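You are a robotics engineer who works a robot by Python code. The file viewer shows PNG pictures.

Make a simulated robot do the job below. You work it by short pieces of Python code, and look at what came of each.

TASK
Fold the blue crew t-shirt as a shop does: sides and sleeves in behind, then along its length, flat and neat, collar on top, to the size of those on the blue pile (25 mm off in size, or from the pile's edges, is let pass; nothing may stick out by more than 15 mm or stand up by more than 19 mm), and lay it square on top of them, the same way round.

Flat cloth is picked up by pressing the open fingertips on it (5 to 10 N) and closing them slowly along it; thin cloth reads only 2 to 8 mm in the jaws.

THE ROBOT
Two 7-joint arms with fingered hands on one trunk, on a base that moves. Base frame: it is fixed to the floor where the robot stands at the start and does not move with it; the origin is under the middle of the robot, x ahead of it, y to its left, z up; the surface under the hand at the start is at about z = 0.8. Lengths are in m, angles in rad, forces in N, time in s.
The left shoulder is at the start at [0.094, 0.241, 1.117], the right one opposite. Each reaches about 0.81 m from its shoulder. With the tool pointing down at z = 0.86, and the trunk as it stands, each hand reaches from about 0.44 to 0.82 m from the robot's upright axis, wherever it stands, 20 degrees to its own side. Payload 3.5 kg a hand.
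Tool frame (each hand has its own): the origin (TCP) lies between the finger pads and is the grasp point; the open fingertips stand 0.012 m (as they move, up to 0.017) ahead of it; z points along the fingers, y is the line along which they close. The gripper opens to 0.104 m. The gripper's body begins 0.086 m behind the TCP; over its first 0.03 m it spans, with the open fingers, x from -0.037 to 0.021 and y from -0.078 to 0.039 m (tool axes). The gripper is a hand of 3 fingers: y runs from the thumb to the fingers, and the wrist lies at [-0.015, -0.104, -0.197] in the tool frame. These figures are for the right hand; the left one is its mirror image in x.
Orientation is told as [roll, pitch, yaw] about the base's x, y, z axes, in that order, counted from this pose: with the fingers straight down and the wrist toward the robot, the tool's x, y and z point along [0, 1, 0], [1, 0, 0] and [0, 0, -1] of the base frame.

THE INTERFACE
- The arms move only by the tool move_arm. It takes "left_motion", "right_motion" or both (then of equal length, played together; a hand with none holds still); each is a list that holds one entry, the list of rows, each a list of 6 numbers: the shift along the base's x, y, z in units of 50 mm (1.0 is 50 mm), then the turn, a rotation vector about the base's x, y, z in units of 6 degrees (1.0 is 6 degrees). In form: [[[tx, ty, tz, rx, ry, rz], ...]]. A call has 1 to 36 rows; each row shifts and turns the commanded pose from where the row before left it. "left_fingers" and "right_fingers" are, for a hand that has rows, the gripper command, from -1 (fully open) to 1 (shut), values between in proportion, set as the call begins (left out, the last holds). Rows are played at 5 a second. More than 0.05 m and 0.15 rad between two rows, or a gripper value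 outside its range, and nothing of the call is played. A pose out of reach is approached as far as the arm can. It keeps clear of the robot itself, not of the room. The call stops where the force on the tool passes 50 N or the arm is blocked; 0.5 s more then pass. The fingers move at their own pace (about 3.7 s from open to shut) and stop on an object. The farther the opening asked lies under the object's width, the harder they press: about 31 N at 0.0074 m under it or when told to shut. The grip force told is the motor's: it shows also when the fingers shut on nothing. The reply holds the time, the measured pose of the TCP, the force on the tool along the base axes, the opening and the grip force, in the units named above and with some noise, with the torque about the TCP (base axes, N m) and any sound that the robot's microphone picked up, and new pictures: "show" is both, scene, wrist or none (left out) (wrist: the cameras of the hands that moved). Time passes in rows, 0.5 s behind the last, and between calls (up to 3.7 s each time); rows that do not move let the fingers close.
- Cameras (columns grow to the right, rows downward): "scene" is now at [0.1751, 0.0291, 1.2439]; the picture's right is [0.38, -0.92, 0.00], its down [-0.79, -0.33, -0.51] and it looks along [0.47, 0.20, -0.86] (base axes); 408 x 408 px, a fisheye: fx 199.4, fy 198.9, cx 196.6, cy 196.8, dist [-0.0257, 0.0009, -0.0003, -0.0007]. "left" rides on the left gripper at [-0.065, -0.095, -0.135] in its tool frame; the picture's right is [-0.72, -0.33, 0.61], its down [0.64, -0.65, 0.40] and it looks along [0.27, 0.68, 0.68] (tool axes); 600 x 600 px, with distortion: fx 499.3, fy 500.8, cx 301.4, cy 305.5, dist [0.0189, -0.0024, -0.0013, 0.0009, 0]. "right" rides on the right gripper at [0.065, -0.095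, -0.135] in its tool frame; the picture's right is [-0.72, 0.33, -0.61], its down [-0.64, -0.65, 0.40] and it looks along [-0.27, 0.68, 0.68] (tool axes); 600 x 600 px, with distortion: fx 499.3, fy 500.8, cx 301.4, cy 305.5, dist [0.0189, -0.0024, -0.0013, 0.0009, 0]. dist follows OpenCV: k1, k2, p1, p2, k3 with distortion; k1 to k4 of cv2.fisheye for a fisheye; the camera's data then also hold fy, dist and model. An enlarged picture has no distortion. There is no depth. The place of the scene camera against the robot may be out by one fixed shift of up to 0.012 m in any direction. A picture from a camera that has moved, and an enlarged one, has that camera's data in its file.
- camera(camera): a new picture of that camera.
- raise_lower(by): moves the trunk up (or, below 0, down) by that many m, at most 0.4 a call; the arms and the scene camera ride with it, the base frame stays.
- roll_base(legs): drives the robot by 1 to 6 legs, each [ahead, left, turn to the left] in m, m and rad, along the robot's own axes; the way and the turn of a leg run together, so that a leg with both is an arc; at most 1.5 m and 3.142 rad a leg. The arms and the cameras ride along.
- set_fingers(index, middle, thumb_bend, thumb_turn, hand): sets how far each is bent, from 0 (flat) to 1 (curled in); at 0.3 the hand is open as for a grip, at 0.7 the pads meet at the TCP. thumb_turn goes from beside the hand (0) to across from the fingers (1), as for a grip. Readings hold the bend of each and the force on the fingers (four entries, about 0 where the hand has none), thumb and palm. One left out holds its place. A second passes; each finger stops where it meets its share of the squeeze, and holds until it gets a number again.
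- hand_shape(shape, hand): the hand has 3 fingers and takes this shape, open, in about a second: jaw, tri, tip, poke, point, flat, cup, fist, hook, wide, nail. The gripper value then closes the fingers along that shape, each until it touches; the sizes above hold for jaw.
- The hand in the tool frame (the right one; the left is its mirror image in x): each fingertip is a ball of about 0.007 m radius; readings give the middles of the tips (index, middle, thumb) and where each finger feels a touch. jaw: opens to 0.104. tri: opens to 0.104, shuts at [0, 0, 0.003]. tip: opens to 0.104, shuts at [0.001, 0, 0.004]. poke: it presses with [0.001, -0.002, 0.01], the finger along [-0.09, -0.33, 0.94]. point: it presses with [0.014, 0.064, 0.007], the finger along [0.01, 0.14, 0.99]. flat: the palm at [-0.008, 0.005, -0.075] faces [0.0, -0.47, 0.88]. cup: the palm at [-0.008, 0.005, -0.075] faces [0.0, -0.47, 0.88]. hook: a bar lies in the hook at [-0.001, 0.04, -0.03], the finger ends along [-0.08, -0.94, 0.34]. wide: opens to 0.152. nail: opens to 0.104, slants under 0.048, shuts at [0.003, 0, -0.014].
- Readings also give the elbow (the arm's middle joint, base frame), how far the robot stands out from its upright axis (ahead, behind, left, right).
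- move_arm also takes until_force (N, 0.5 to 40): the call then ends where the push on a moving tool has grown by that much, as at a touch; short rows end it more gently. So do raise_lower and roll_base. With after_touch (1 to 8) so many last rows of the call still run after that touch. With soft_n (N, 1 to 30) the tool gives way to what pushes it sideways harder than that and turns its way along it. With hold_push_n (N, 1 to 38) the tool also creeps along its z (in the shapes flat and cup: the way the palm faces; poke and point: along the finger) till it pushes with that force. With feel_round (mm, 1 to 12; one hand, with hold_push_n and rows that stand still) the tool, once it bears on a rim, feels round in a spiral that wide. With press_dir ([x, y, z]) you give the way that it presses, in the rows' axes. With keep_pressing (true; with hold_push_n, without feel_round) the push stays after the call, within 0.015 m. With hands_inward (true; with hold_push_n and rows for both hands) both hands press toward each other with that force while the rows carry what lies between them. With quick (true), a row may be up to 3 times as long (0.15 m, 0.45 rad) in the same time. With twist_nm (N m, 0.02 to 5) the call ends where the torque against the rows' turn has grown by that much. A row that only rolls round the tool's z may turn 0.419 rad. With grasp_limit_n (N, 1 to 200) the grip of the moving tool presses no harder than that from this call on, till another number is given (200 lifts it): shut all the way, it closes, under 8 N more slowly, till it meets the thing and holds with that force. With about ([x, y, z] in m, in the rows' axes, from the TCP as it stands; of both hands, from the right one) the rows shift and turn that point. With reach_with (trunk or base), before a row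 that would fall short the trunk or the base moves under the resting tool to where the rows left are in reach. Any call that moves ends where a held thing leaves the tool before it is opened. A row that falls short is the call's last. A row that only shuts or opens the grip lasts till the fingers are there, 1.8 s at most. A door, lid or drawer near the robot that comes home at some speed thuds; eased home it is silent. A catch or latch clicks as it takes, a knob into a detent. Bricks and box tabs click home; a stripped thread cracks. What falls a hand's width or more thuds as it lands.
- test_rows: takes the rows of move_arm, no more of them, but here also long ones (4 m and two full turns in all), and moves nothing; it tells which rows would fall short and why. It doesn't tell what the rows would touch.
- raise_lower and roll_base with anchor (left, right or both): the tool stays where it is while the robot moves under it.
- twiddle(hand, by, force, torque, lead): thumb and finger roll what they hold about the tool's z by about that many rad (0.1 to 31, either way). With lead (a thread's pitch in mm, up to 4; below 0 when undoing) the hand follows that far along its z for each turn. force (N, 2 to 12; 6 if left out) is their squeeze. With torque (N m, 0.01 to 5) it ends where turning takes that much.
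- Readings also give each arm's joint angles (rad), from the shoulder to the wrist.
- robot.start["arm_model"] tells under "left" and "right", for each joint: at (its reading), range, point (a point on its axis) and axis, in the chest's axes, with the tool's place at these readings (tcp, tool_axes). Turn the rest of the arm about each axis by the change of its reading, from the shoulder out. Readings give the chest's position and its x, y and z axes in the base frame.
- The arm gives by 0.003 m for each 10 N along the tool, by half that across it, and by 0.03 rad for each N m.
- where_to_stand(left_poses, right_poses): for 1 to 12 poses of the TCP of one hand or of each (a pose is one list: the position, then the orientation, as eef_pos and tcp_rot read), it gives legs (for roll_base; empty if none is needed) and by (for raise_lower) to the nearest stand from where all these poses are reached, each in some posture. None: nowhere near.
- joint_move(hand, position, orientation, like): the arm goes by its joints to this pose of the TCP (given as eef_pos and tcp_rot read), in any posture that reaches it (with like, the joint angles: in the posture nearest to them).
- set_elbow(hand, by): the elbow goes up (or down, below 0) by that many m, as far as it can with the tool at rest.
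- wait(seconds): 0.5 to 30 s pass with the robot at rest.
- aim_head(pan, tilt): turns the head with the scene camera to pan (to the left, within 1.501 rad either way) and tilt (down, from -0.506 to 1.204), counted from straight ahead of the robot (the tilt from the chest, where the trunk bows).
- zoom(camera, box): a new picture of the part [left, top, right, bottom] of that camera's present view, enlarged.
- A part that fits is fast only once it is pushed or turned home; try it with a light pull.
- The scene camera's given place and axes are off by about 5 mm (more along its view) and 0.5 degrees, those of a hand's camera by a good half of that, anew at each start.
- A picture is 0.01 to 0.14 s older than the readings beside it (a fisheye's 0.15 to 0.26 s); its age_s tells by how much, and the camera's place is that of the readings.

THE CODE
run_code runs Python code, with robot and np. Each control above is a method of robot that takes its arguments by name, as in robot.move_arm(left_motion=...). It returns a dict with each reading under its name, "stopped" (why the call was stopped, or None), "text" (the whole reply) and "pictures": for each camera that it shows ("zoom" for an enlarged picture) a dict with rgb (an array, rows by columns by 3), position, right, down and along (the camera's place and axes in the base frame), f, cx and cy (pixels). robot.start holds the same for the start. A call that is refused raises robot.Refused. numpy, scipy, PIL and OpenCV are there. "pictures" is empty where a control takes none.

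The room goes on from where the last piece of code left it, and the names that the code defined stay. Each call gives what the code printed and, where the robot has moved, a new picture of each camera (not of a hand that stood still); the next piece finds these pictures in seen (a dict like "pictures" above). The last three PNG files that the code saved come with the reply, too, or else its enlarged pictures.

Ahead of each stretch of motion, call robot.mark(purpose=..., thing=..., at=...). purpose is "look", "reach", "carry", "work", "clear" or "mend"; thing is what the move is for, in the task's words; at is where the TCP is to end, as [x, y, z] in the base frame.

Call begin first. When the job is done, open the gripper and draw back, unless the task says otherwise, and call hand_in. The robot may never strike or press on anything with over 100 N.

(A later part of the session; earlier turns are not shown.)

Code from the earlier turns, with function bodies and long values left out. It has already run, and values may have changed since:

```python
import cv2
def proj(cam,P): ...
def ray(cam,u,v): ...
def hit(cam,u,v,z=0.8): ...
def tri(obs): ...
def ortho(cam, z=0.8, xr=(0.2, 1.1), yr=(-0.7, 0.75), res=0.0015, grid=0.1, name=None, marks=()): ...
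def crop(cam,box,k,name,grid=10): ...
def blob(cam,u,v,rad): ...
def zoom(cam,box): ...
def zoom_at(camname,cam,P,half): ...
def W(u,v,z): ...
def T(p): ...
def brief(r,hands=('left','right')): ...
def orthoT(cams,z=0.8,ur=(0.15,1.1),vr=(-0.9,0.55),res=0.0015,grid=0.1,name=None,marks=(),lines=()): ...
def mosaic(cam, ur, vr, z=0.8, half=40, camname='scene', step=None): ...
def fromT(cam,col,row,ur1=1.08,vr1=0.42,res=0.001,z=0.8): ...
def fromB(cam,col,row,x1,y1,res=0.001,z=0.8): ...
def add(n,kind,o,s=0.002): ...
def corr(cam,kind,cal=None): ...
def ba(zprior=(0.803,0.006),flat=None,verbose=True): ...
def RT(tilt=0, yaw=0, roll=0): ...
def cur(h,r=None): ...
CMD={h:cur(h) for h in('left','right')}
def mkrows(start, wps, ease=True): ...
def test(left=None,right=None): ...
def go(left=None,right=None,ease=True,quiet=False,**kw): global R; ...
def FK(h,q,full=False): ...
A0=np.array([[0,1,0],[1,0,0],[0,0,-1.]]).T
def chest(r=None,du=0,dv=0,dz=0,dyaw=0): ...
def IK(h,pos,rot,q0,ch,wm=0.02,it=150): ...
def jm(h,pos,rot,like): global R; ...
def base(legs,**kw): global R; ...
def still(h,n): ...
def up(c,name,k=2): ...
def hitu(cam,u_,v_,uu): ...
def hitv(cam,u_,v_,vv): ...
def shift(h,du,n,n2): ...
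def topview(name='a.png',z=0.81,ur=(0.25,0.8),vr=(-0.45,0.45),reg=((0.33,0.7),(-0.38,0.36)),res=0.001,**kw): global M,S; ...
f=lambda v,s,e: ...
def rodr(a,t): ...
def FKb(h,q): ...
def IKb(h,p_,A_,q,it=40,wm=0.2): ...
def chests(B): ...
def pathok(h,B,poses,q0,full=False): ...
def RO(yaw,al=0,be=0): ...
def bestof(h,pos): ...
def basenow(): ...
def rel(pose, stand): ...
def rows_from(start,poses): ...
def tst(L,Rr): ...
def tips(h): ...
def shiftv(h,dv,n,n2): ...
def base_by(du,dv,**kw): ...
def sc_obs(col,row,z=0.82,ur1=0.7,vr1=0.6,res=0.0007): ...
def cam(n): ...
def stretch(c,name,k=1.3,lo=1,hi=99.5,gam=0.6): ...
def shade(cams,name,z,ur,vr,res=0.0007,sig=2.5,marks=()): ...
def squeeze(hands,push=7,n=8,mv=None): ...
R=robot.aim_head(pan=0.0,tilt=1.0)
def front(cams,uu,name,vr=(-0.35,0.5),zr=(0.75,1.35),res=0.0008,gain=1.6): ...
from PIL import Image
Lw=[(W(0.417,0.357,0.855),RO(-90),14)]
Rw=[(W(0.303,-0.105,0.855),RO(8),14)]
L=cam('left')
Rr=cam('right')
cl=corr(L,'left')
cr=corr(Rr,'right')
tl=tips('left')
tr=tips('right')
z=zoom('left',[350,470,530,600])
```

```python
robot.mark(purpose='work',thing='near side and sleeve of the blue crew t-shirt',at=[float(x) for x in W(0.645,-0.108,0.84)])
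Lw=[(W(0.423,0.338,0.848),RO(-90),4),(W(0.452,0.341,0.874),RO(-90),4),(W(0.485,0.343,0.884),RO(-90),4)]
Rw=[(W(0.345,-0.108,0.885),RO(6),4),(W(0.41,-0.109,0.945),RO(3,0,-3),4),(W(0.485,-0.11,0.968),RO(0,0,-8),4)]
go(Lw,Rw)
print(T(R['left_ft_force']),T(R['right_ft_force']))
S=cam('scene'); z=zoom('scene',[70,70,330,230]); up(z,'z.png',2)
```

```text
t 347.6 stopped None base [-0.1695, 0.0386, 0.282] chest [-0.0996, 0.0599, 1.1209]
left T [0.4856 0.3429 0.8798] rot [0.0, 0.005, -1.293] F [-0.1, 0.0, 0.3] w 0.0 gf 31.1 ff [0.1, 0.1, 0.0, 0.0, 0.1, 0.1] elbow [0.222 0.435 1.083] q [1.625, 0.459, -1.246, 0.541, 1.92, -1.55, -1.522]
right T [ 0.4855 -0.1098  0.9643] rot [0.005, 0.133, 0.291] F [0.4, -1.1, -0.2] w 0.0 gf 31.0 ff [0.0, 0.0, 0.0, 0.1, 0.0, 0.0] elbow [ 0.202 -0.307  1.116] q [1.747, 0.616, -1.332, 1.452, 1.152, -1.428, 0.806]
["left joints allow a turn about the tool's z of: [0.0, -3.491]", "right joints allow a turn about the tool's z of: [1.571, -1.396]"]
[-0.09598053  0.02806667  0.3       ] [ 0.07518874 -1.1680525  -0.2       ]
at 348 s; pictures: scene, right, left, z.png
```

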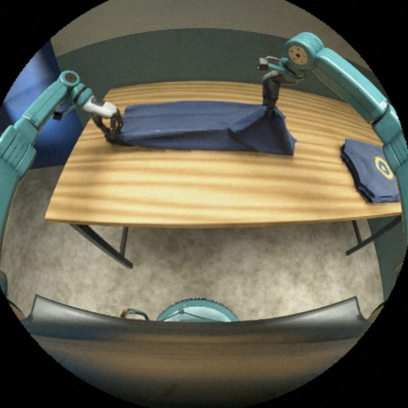

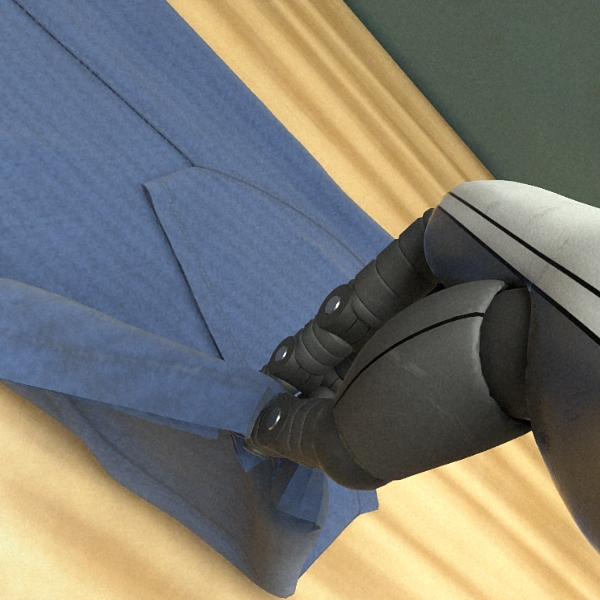

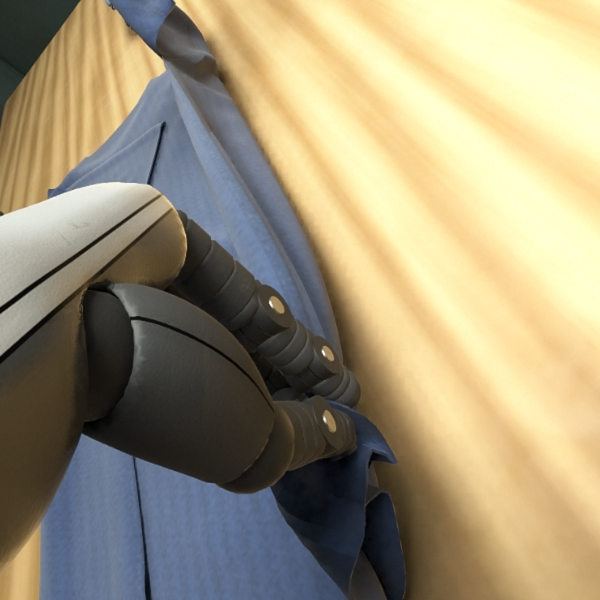

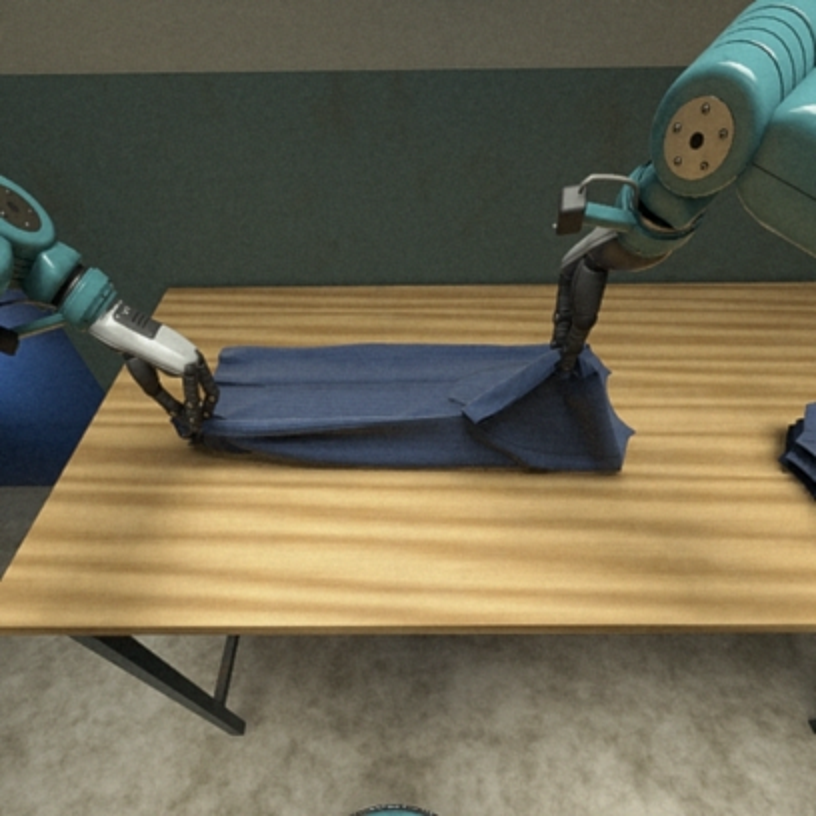

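```python
cL,cR=CMD['left'],CMD['right']
base_by(0.148,0,anchor='both')
b,hd=basenow(); print(T(b),np.degrees(hd))
Lw=[(W(0.512,0.344,0.872),RO(-90,0,-12),5),(W(0.53,0.345,0.848),RO(-90,0,-24),5)]
Rw=[(W(0.57,-0.111,0.935),RO(-3,0,-15),5),(W(0.625,-0.112,0.865),RO(-5,0,-20),5)]
print(tst([w[:2] for w in Lw]+[(W(0.55,0.345,0.835),RO(-90,0,-30))],[w[:2] for w in Rw]+[(W(0.655,-0.112,0.838),RO(-5,0,-22))]))
```

```text
t 352.1 stopped None base [-0.0201, 0.0772, 0.28] chest [0.048, 0.1025, 1.1197]
left T [0.4915 0.3412 0.8804] rot [-0.004, 0.004, -1.293] F [-0.3, -0.2, -0.3] w 0.0 gf 30.6 ff [0.1, 0.1, 0.1, 0.1, 0.0, 0.0] elbow [0.26  0.575 1.07 ] q [1.457, 1.066, -1.258, 1.676, 1.974, -1.276, -1.063]
right T [ 0.4904 -0.1122  0.964 ] rot [0.005, 0.141, 0.29] F [1.3, -0.5, 0.3] w 0.0 gf 30.8 ff [0.0, 0.0, 0.0, 0.0, 0.0, 0.1] elbow [ 0.299 -0.377  1.117] q [1.751, 0.908, -1.326, 2.147, 1.206, -1.583, 1.189]
[0.00083976 0.08524507 0.        ] 16.039048520868455
left hand would fall short: row 3 (row 3: the arm is stretched; short by 0.006 m and 0.035 rad; the last pose is in reach with the trunk moved by -0.1 m; with reach_with
at 352 s; pictures: scene, right, left
```

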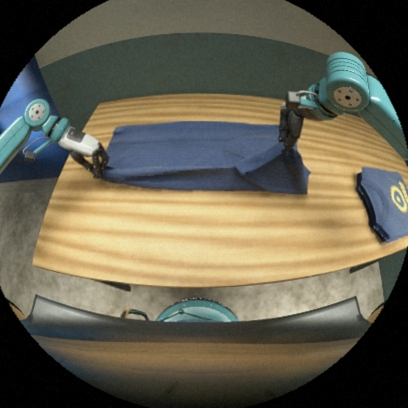

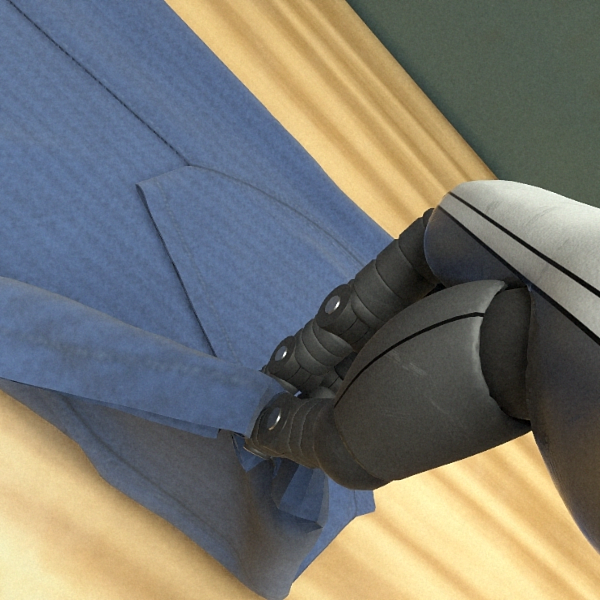

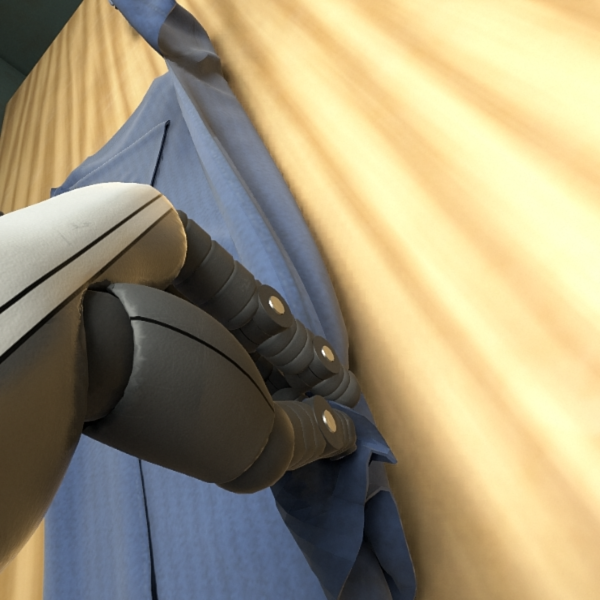

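```python
Lw=[(W(0.512,0.344,0.872),RO(-90,0,-12),5),(W(0.528,0.345,0.848),RO(-90,0,-22),5)]
go(Lw,Rw)
topview('a.png',z=0.81,ur=(0.35,0.85),vr=(-0.4,0.5),reg=((0.42,0.78),(-0.32,0.42)),res=0.0008)
```

```text
t 355.3 stopped None base [-0.0201, 0.0772, 0.28] chest [0.0477, 0.1023, 1.1197]
left T [0.5274 0.345  0.8483] rot [-0.38, -0.002, -1.29] F [0.2, -0.5, 0.3] w 0.0 gf 31.6 ff [0.0, 0.0, 0.0, 0.0, 0.1, 0.1] elbow [0.34  0.492 1.051] q [1.492, 0.681, -1.312, 0.951, 2.068, -1.656, -1.185]
right T [ 0.6247 -0.1125  0.8647] rot [-0.037, 0.346, 0.188] F [0.5, -1.2, 0.5] w 0.0 gf 30.7 ff [0.0, 0.0, 0.1, 0.0, 0.1, 0.0] elbow [ 0.367 -0.281  1.081] q [1.637, 0.518, -1.426, 1.262, 1.19, -1.422, 0.82]
["left joints allow a turn about the tool's z of: [0.349, -3.665]", "right joints allow a turn about the tool's z of: [1.222, -1.222]"]
at 356 s; pictures: scene, right, left, a.png
```

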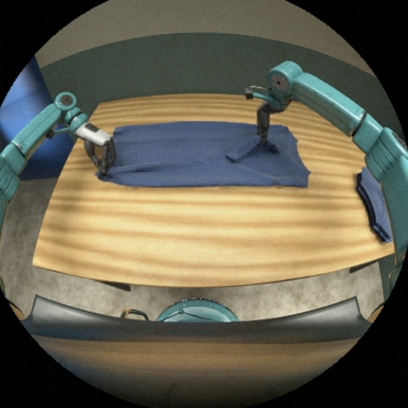

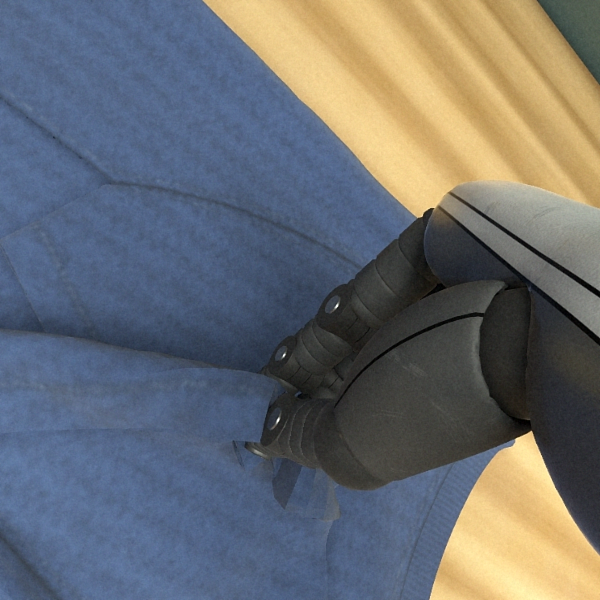

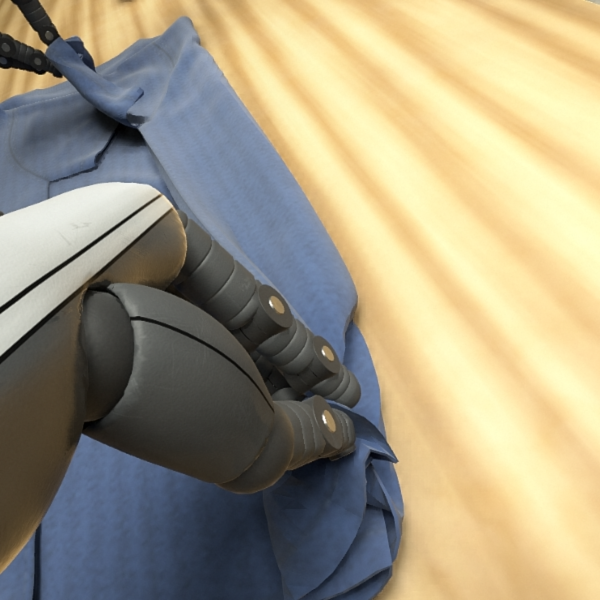

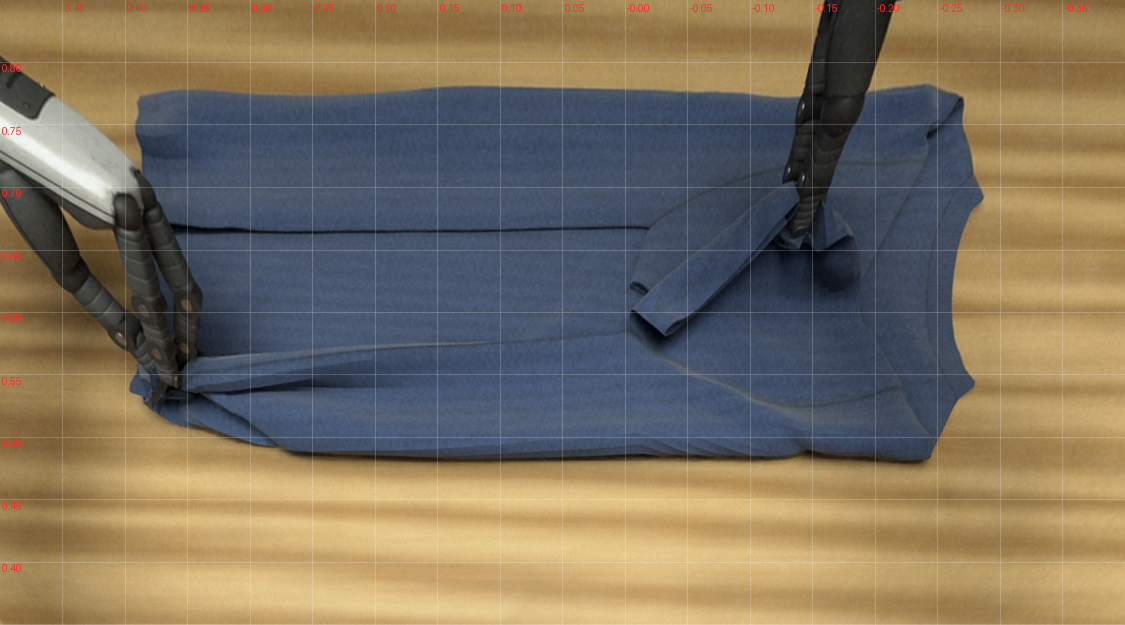

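```python
Lw=[(W(0.543,0.349,0.835),RO(-90,0,-22),5)]
Rw=[(W(0.65,-0.112,0.842),RO(-5,0,-22),5)]
t=tst([w[:2] for w in Lw],[w[:2] for w in Rw]); print(t)
if 'every row' in t:
    go(Lw,Rw)
    topview('a.png',z=0.81,ur=(0.35,0.85),vr=(-0.4,0.5),reg=((0.42,0.78),(-0.32,0.42)),res=0.0008)
```

```text
every row is in reach
t 357.4 stopped None base [-0.0201, 0.0772, 0.28] chest [0.0477, 0.1024, 1.1197]
left T [0.5428 0.349  0.8351] rot [-0.38, -0.003, -1.29] F [0.3, -0.9, 0.5] w 0.0 gf 30.7 ff [0.0, 0.0, 0.0, 0.0, 0.1, 0.1] elbow [0.353 0.469 1.048] q [1.496, 0.592, -1.318, 0.761, 2.046, -1.691, -1.283]
right T [ 0.6499 -0.1116  0.8418] rot [-0.035, 0.379, 0.19] F [0.0, -1.3, 1.2] w 0.0 gf 30.8 ff [0.0, 0.0, 0.0, 0.0, 0.0, 0.0] elbow [ 0.379 -0.248  1.072] q [1.614, 0.4, -1.421, 1.004, 1.204, -1.372, 0.686]
["left joints allow a turn about the tool's z of: [0.175, -3.665]", "right joints allow a turn about the tool's z of: [0.873, -0.873]"]
at 358 s; pictures: scene, right, left, a.png
```

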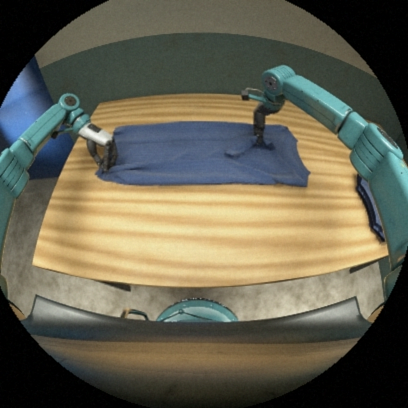

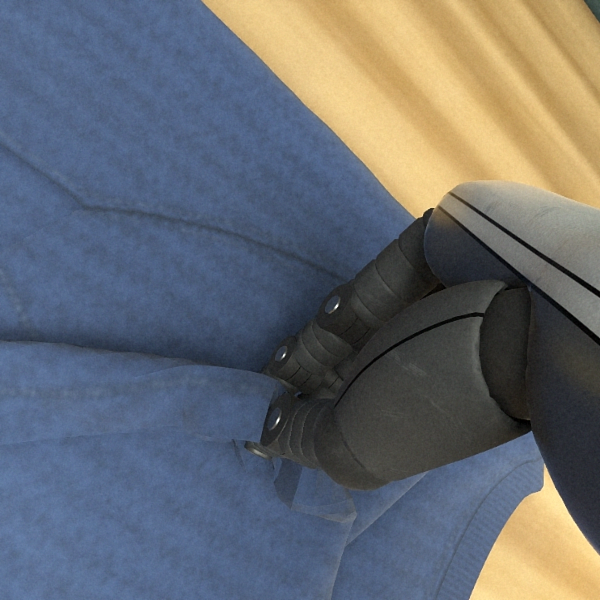

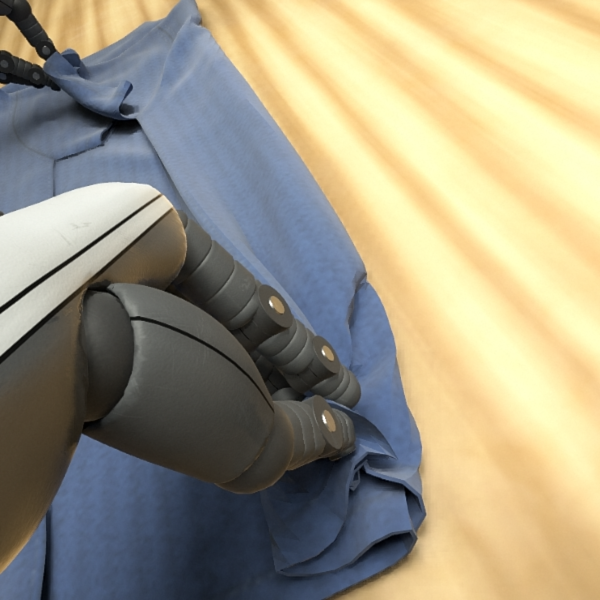

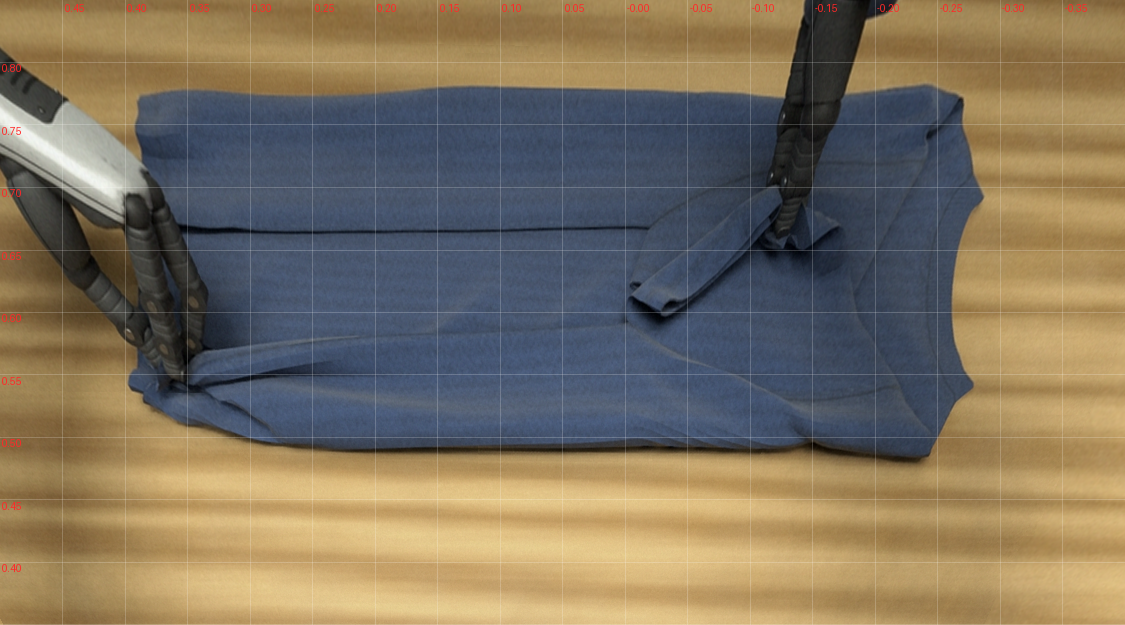

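```python
Lw=[(W(0.543,0.353,0.835),RO(-90,0,-22),3)]
Rw=[(W(0.661,-0.103,0.841),RO(-5,0,-19),3)]
go(Lw,Rw,quiet=True)
go(still('left',7),still('right',7),left_fingers=0.0,right_fingers=0.0)
topview('a.png',z=0.81,ur=(0.35,0.85),vr=(-0.4,0.5),reg=((0.42,0.78),(-0.32,0.42)),res=0.0008)
```

```text
t 361.6 stopped None base [-0.0201, 0.0772, 0.28] chest [0.0477, 0.1024, 1.1197]
left T [0.5418 0.3531 0.8353] rot [-0.381, -0.002, -1.29] F [0.8, 0.5, 0.0] w 0.0518 gf 0.1 ff [0.0, 0.0, 0.0, 0.0, 0.0, 0.0] elbow [0.352 0.471 1.048] q [1.496, 0.6, -1.314, 0.763, 2.044, -1.696, -1.288]
right T [ 0.6609 -0.1038  0.8408] rot [-0.03, 0.33, 0.192] F [0.9, -1.4, 0.7] w 0.0517 gf 0.1 ff [0.0, 0.1, 0.0, 0.0, 0.0, 0.0] elbow [ 0.38  -0.243  1.071] q [1.611, 0.382, -1.422, 0.995, 1.169, -1.33, 0.707]
["left joints allow a turn about the tool's z of: [0.175, -3.665]", "right joints allow a turn about the tool's z of: [0.873, -0.873]"]
at 362 s; pictures: scene, right, left, a.png
```

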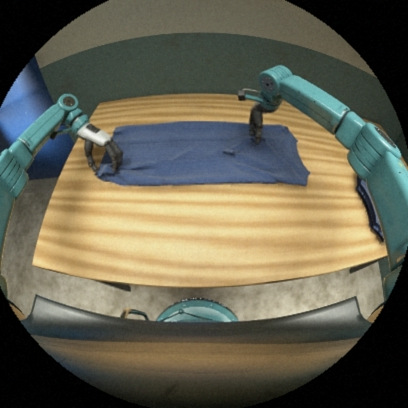

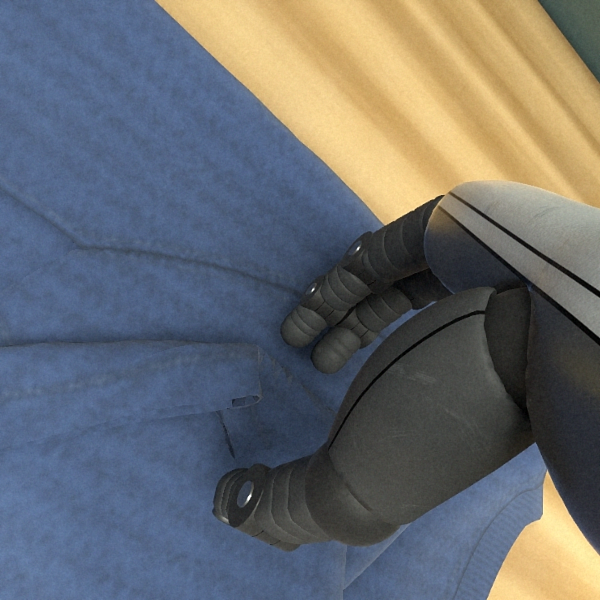

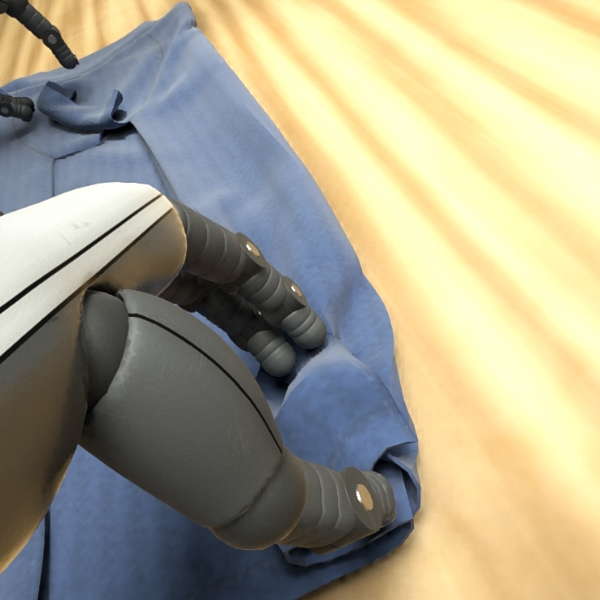

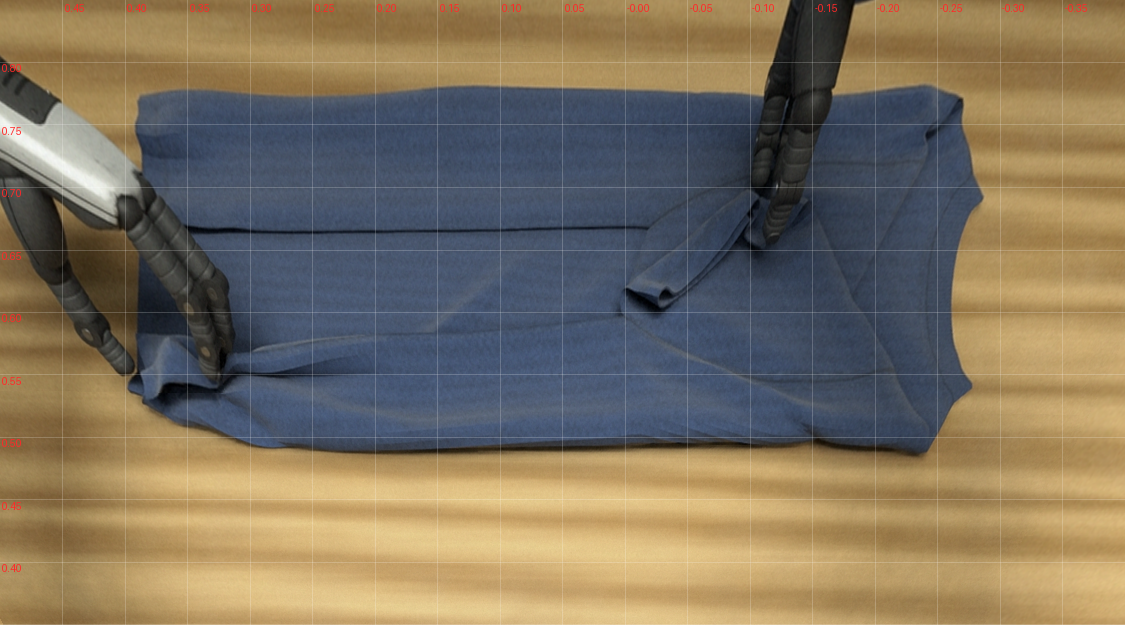

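```python
z1=zoom('left',[220,300,460,600]); up(z1,'z1.png',1)
z2=zoom('left',[0,40,180,200]); up(z2,'z2.png',1)
z3=zoom('scene',[85,135,150,195]); 
z4=zoom('scene',[210,115,290,185]);
Image.fromarray(np.hstack([cv2.resize(z3['rgb'],(600,600),interpolation=cv2.INTER_CUBIC),cv2.resize(z4['rgb'],(600,600),interpolation=cv2.INTER_CUBIC)])).save('z3.png')
print(tips('left'),tips('right'))
```

```text
[array([0.53453644, 0.32025507, 0.83369807]), array([0.55011167, 0.31978551, 0.82767466]), array([0.54087634, 0.38783012, 0.83263138])] [array([ 0.69109453, -0.10027395,  0.82598578]), array([ 0.68999371, -0.11694502,  0.82604638]), array([ 0.62782172, -0.10028869,  0.84912579])]
at 362 s; pictures: z1.png, z2.png, z3.png
```

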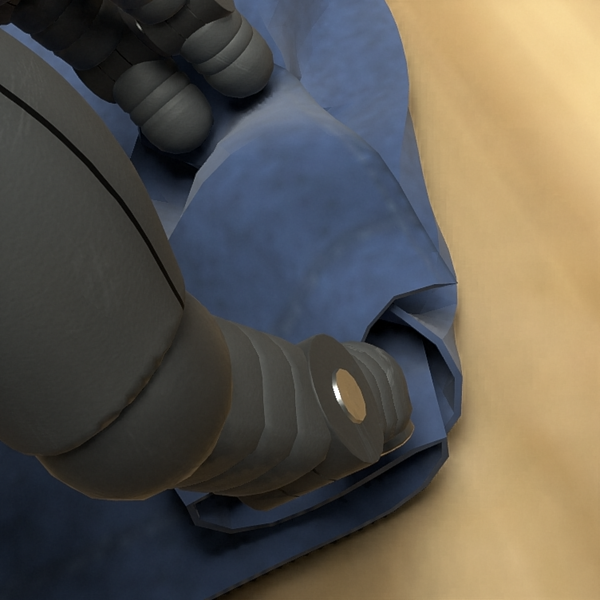

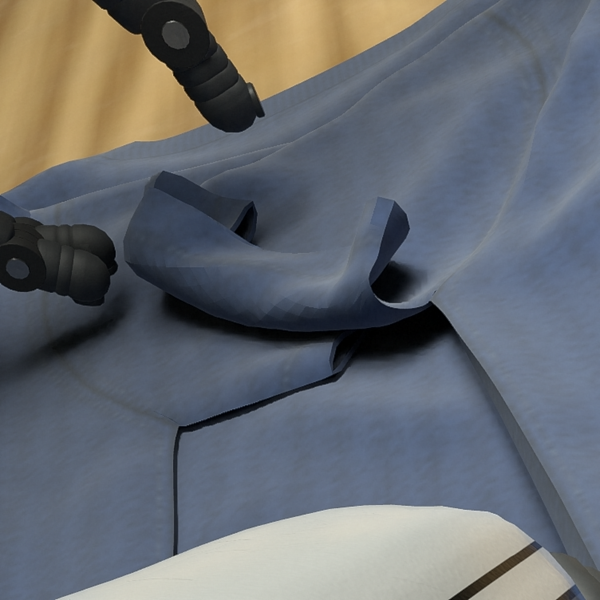

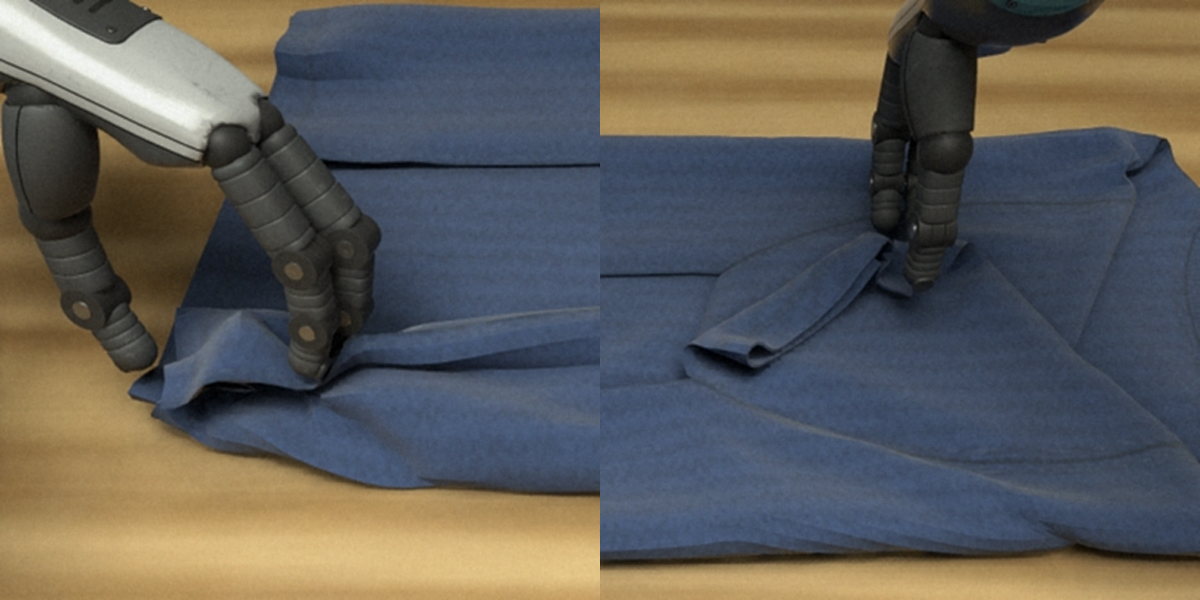

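```python
cz2=corr(z2,'left'); cz4=corr(z4,'scene'); cz3=corr(z3,'scene'); cz1=corr(z1,'left')
print(z2['rgb'].shape,z4['rgb'].shape,z3['rgb'].shape)
z5=zoom('right',[0,300,360,600]); up(z5,'z5.png',1)
```

```text
(600, 600, 3) (408, 408, 3) (408, 408, 3)
at 362 s; pictures: z5.png
```

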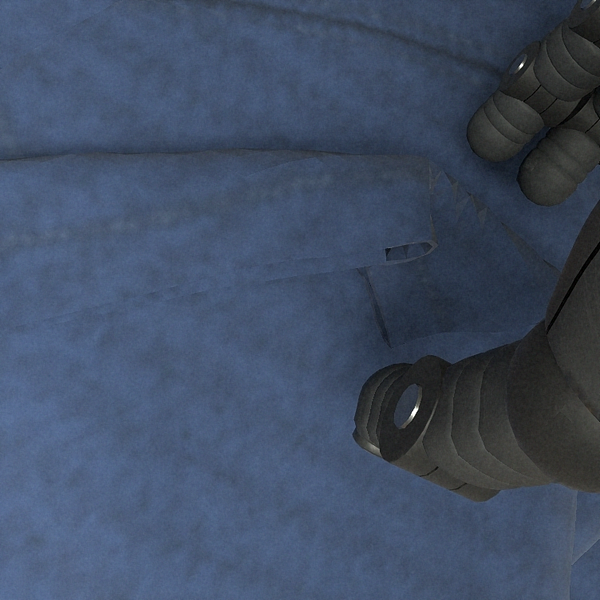

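```python
cz5=corr(z5,'right')
k=0.68
for nm,obs in [('liptop',[(cz2,162,174),(cz4,288*k,248*k),(cz5,432,245)]),('tip',[(cz2,250,203),(cz5,388,345)]),('under',[(cz2,385,200),(cz4,155*k,352*k)]),('armpit',[(cz2,433,300),(cz4,88*k,377*k)]),('fararm',[(cz2,178,428),(cz4,120*k,274*k)]),
   ('hemcorner',[(cz1,456,285),(cz3,163*k,407*k)]),('hemc2',[(cz1,447,440),(cz3,131*k,393*k)]),('tent',[(cz1,280,105),(cz3,240*k,312*k)])]:
    P,e=tri(obs); print(nm,T(P).round(3),np.round(e,4))
```

```text
liptop [ 0.655 -0.094  0.839] [0.0018 0.0025 0.0027]
tip [ 0.639 -0.105  0.821] [0.0004 0.0004]
under [ 0.594 -0.025  0.83 ] [0.0006 0.0006]
armpit [0.594 0.003 0.814] [0.0002 0.0002]
fararm [ 0.674 -0.02   0.805] [0.0001 0.0001]
hemcorner [0.52  0.373 0.823] [0.0009 0.0009]
hemc2 [0.533 0.392 0.817] [0.0007 0.0007]
tent [0.536 0.34  0.85 ] [0.0058 0.0058]
at 362 s; pictures: none, as the robot has not moved
```

```python
robot.mark(purpose='mend',thing='curled cuff and hem corner of the blue crew t-shirt',at=[float(x) for x in W(0.747,-0.108,0.833)])
def attip(p,r,t): return p-r.as_matrix()@A0@np.array(t)
thb=(0,-0.033,0.003)
r1=RO(-3,0,0); r2=RO(0,0,16)
Rw=[(attip(W(0.614,-0.097,0.842),r1,thb),r1,3),(attip(W(0.618,-0.096,0.826),r2,thb),r2,4),(attip(W(0.665,-0.10,0.822),r2,thb),r2,5),(attip(W(0.718,-0.108,0.821),r2,thb),r2,5),(attip(W(0.722,-0.108,0.87),r2,thb),r2,4)]
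Lw=[(W(0.553,0.353,0.868),RO(-90,0,-16),5),(W(0.52,0.353,0.885),RO(-90,0,-5),6),(W(0.485,0.353,0.865),RO(-90,0,0),6),(W(0.485,0.353,0.865),RO(-90,0,0),4)]
t=tst([w[:2] for w in Lw],[w[:2] for w in Rw]); print(t)
if 'every row' in t:
    go(Lw,Rw)
    topview('a.png',z=0.81,ur=(0.35,0.85),vr=(-0.4,0.5),reg=((0.42,0.78),(-0.32,0.42)),res=0.0008)
```

```text
Traceback (most recent call last):
  File "code105", line 7, in <module>
    t=tst([w[:2] for w in Lw],[w[:2] for w in Rw]); print(t)
  File "code31", line 15, in tst
    t=robot.test_rows(left_motion=[rows_from(CMD['left'],L)],right_motion=[rows_from(CMD['right'],Rr)])
Refused: give rows for one hand, or as many for the one as for the other
at 362 s; pictures: none, as the robot has not moved
```

```python
Lw=[(W(0.553,0.353,0.868),RO(-90,0,-16),5),(W(0.52,0.353,0.885),RO(-90,0,-5),6),(W(0.485,0.353,0.865),RO(-90,0,0),6),(W(0.485,0.353,0.865),RO(-90,0,0),2),(W(0.485,0.353,0.865),RO(-90,0,0),2)]
t=tst([w[:2] for w in Lw],[w[:2] for w in Rw]); print(t)
if 'every row' in t:
    go(Lw,Rw)
    topview('a.png',z=0.81,ur=(0.35,0.85),vr=(-0.4,0.5),reg=((0.42,0.78),(-0.32,0.42)),res=0.0008)
```

```text
every row is in reach
t 366.3 stopped None base [-0.0201, 0.0772, 0.28] chest [0.0474, 0.1023, 1.1206]
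left T [0.4839 0.3533 0.8647] rot [-0.002, 0.002, -1.286] F [0.0, -0.7, -0.8] w 0.0518 gf 0.1 ff [0.0, 0.0, 0.0, 0.0, 0.1, 0.1] elbow [0.248 0.582 1.066] q [1.405, 1.103, -1.253, 1.686, 1.972, -1.248, -1.103]
right T [ 0.7524 -0.1083  0.882 ] rot [0.003, -0.279, 0.283] F [0.7, -0.3, -0.5] w 0.0518 gf 0.1 ff [0.0, 0.0, 0.1, 0.1, 0.1, 0.0] elbow [ 0.366 -0.278  1.068] q [1.597, 0.506, -1.503, 1.201, 0.688, -0.846, 1.007]
["left joints allow a turn about the tool's z of: [2.269, -3.491]", "right joints allow a turn about the tool's z of: [1.222, -0.349]"]
at 366 s; pictures: scene, right, left, a.png
```

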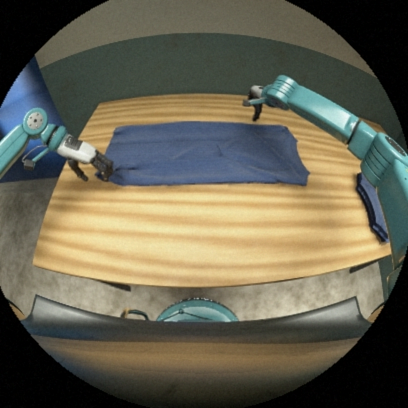

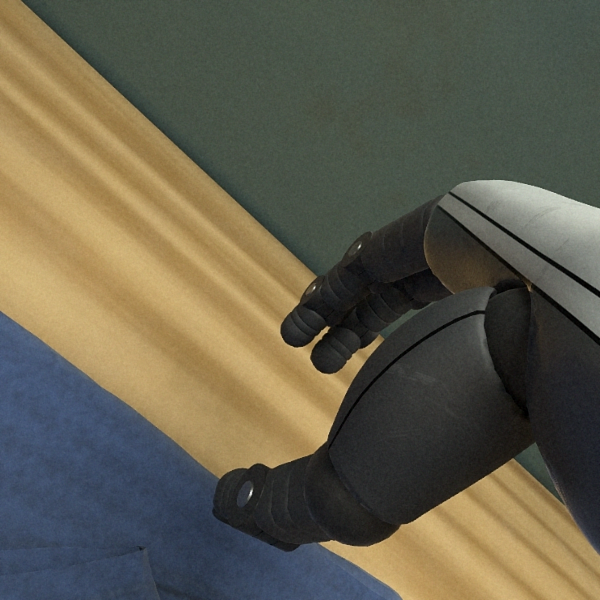

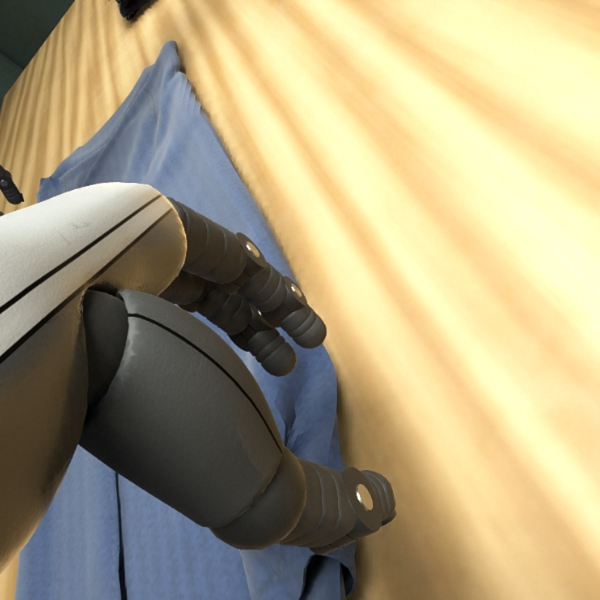

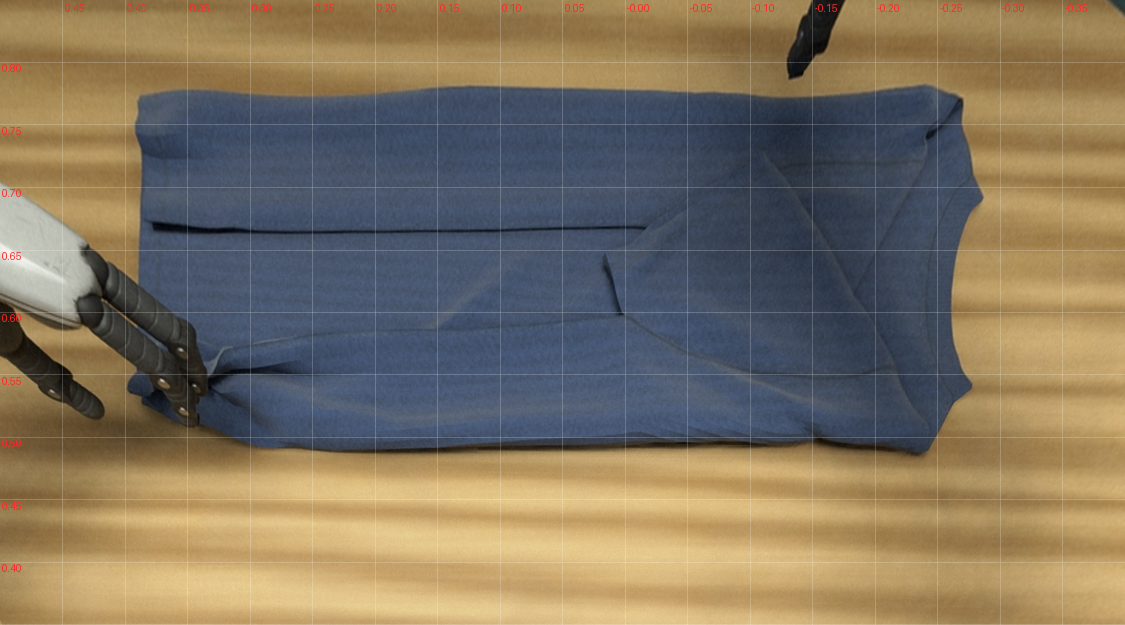

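```python
z1=zoom('left',[200,350,420,600]); up(z1,'z1.png',1)
z3=zoom('scene',[92,145,147,195]); up(z3,'z3.png',2)
print(tips('left'))
```

```text
[array([0.47790722, 0.32039058, 0.86044622]), array([0.49460771, 0.31999538, 0.86061202]), array([0.48378937, 0.38748948, 0.86196861])]
at 366 s; pictures: z1.png, z3.png
```

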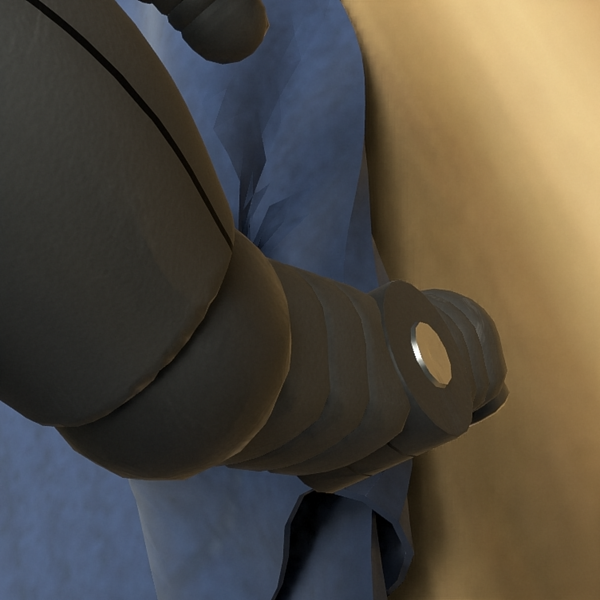

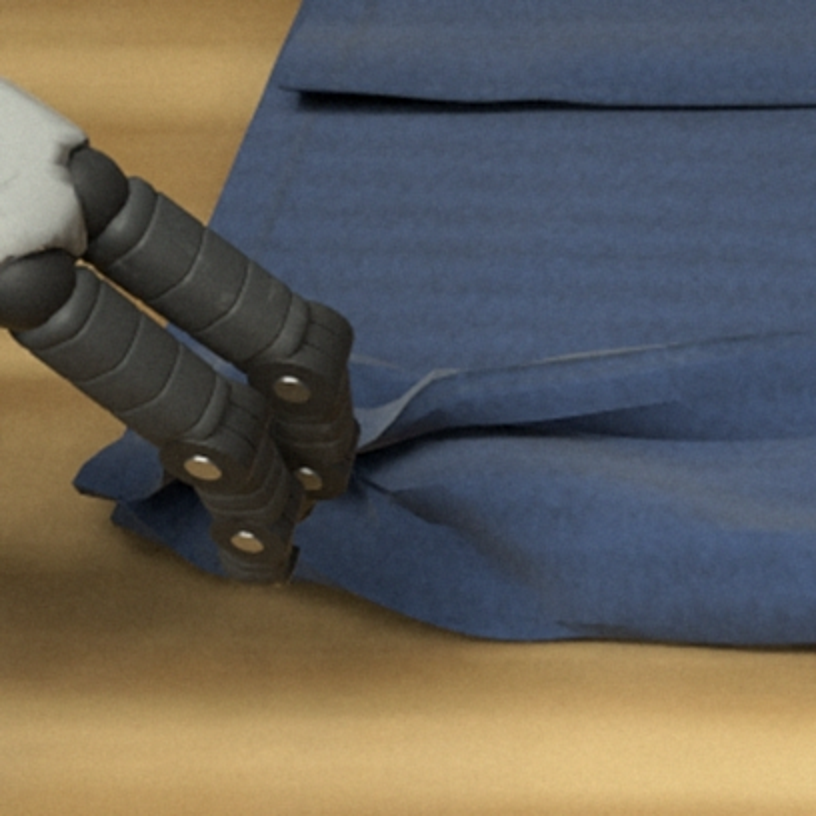

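```python
Lw=[(W(0.499,0.356,0.834),RO(-90),5),(W(0.535,0.357,0.830),RO(-90),5),(W(0.575,0.360,0.824),RO(-90),5),(W(0.615,0.364,0.824),RO(-90),5),(W(0.622,0.375,0.885),RO(-90),5),(W(0.58,0.42,0.93),RO(-90),5)]
Rw=[(W(0.735,-0.12,0.91),RO(0,0,13),5),(W(0.70,-0.14,0.94),RO(0,0,9),5),(W(0.66,-0.165,0.96),RO(5,0,5),5),(W(0.62,-0.19,0.975),RO(12,0,2),5),(W(0.59,-0.21,0.98),RO(20,0,0),5),(W(0.58,-0.22,0.98),RO(25,0,0),5)]
t=tst([w[:2] for w in Lw],[w[:2] for w in Rw]); print(t)
if 'every row' in t:
    go(Lw,Rw,left_fingers=0.35)
    topview('a.png',z=0.81,ur=(0.35,0.85),vr=(-0.4,0.5),reg=((0.42,0.78),(-0.32,0.42)),res=0.0008)
```

```text
every row is in reach
t 372.6 stopped None base [-0.0201, 0.0772, 0.28] chest [0.0475, 0.1023, 1.1202]
left T [0.5788 0.42   0.9302] rot [0.0, 0.002, -1.286] F [0.4, 0.1, -0.1] w 0.0338 gf 0.1 ff [0.1, 0.1, 0.1, 0.1, 0.1, 0.0] elbow [0.316 0.532 1.095] q [1.641, 0.843, -1.239, 0.995, 2.007, -1.606, -1.386]
right T [ 0.5798 -0.2206  0.9798] rot [0.0, -0.003, 0.719] F [1.2, -0.6, 0.3] w 0.0518 gf 0.1 ff [0.0, 0.1, 0.1, 0.0, 0.0, 0.0] elbow [ 0.252 -0.413  1.119] q [1.756, 1.105, -1.344, 1.726, 1.471, -1.14, 0.199]
["left joints allow a turn about the tool's z of: [0.524, -4.363]", "right joints allow a turn about the tool's z of: [2.967, -1.571]"]
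at 373 s; pictures: scene, right, left, a.png
```

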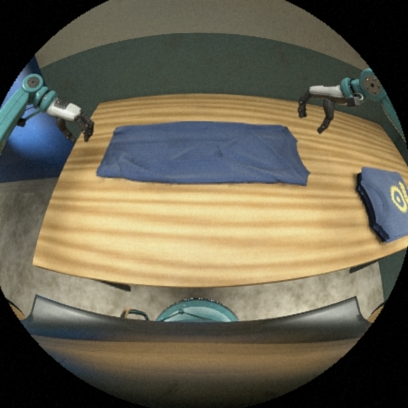

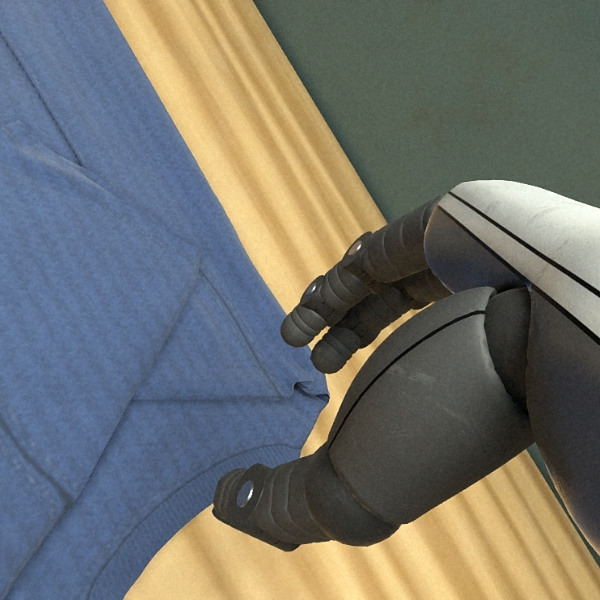

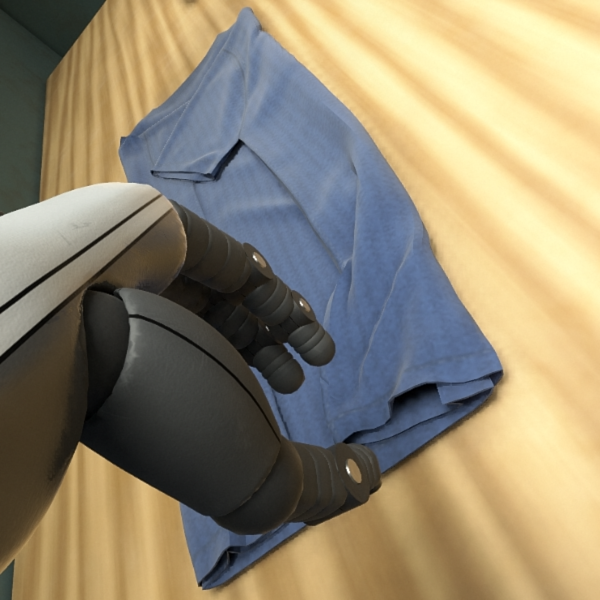

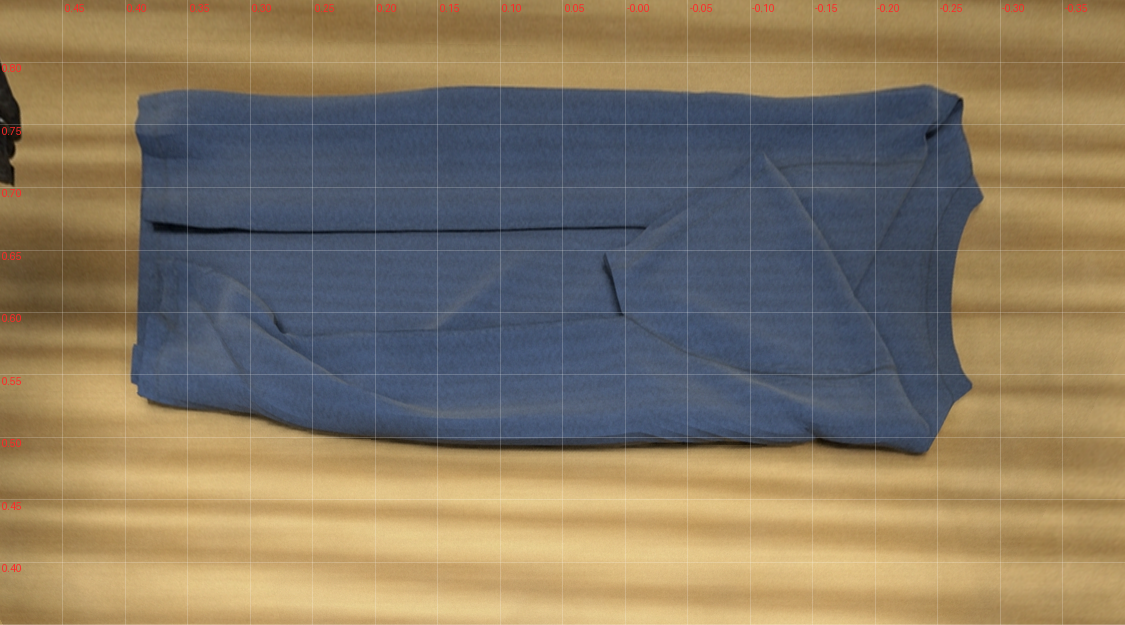

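```python
z1=zoom('left',[280,220,540,480]); up(z1,'z1.png',1)
z3=zoom('scene',[88,115,178,195]); up(z3,'z3.png',2)
L=cam('left'); cl=corr(L,'left')
orthoT([cl],z=0.812,ur=(0.45,0.8),vr=(0.0,0.45),res=0.0005,grid=0.05,name='l.png')
```

```text
at 373 s; pictures: z1.png, z3.png, l.png
```

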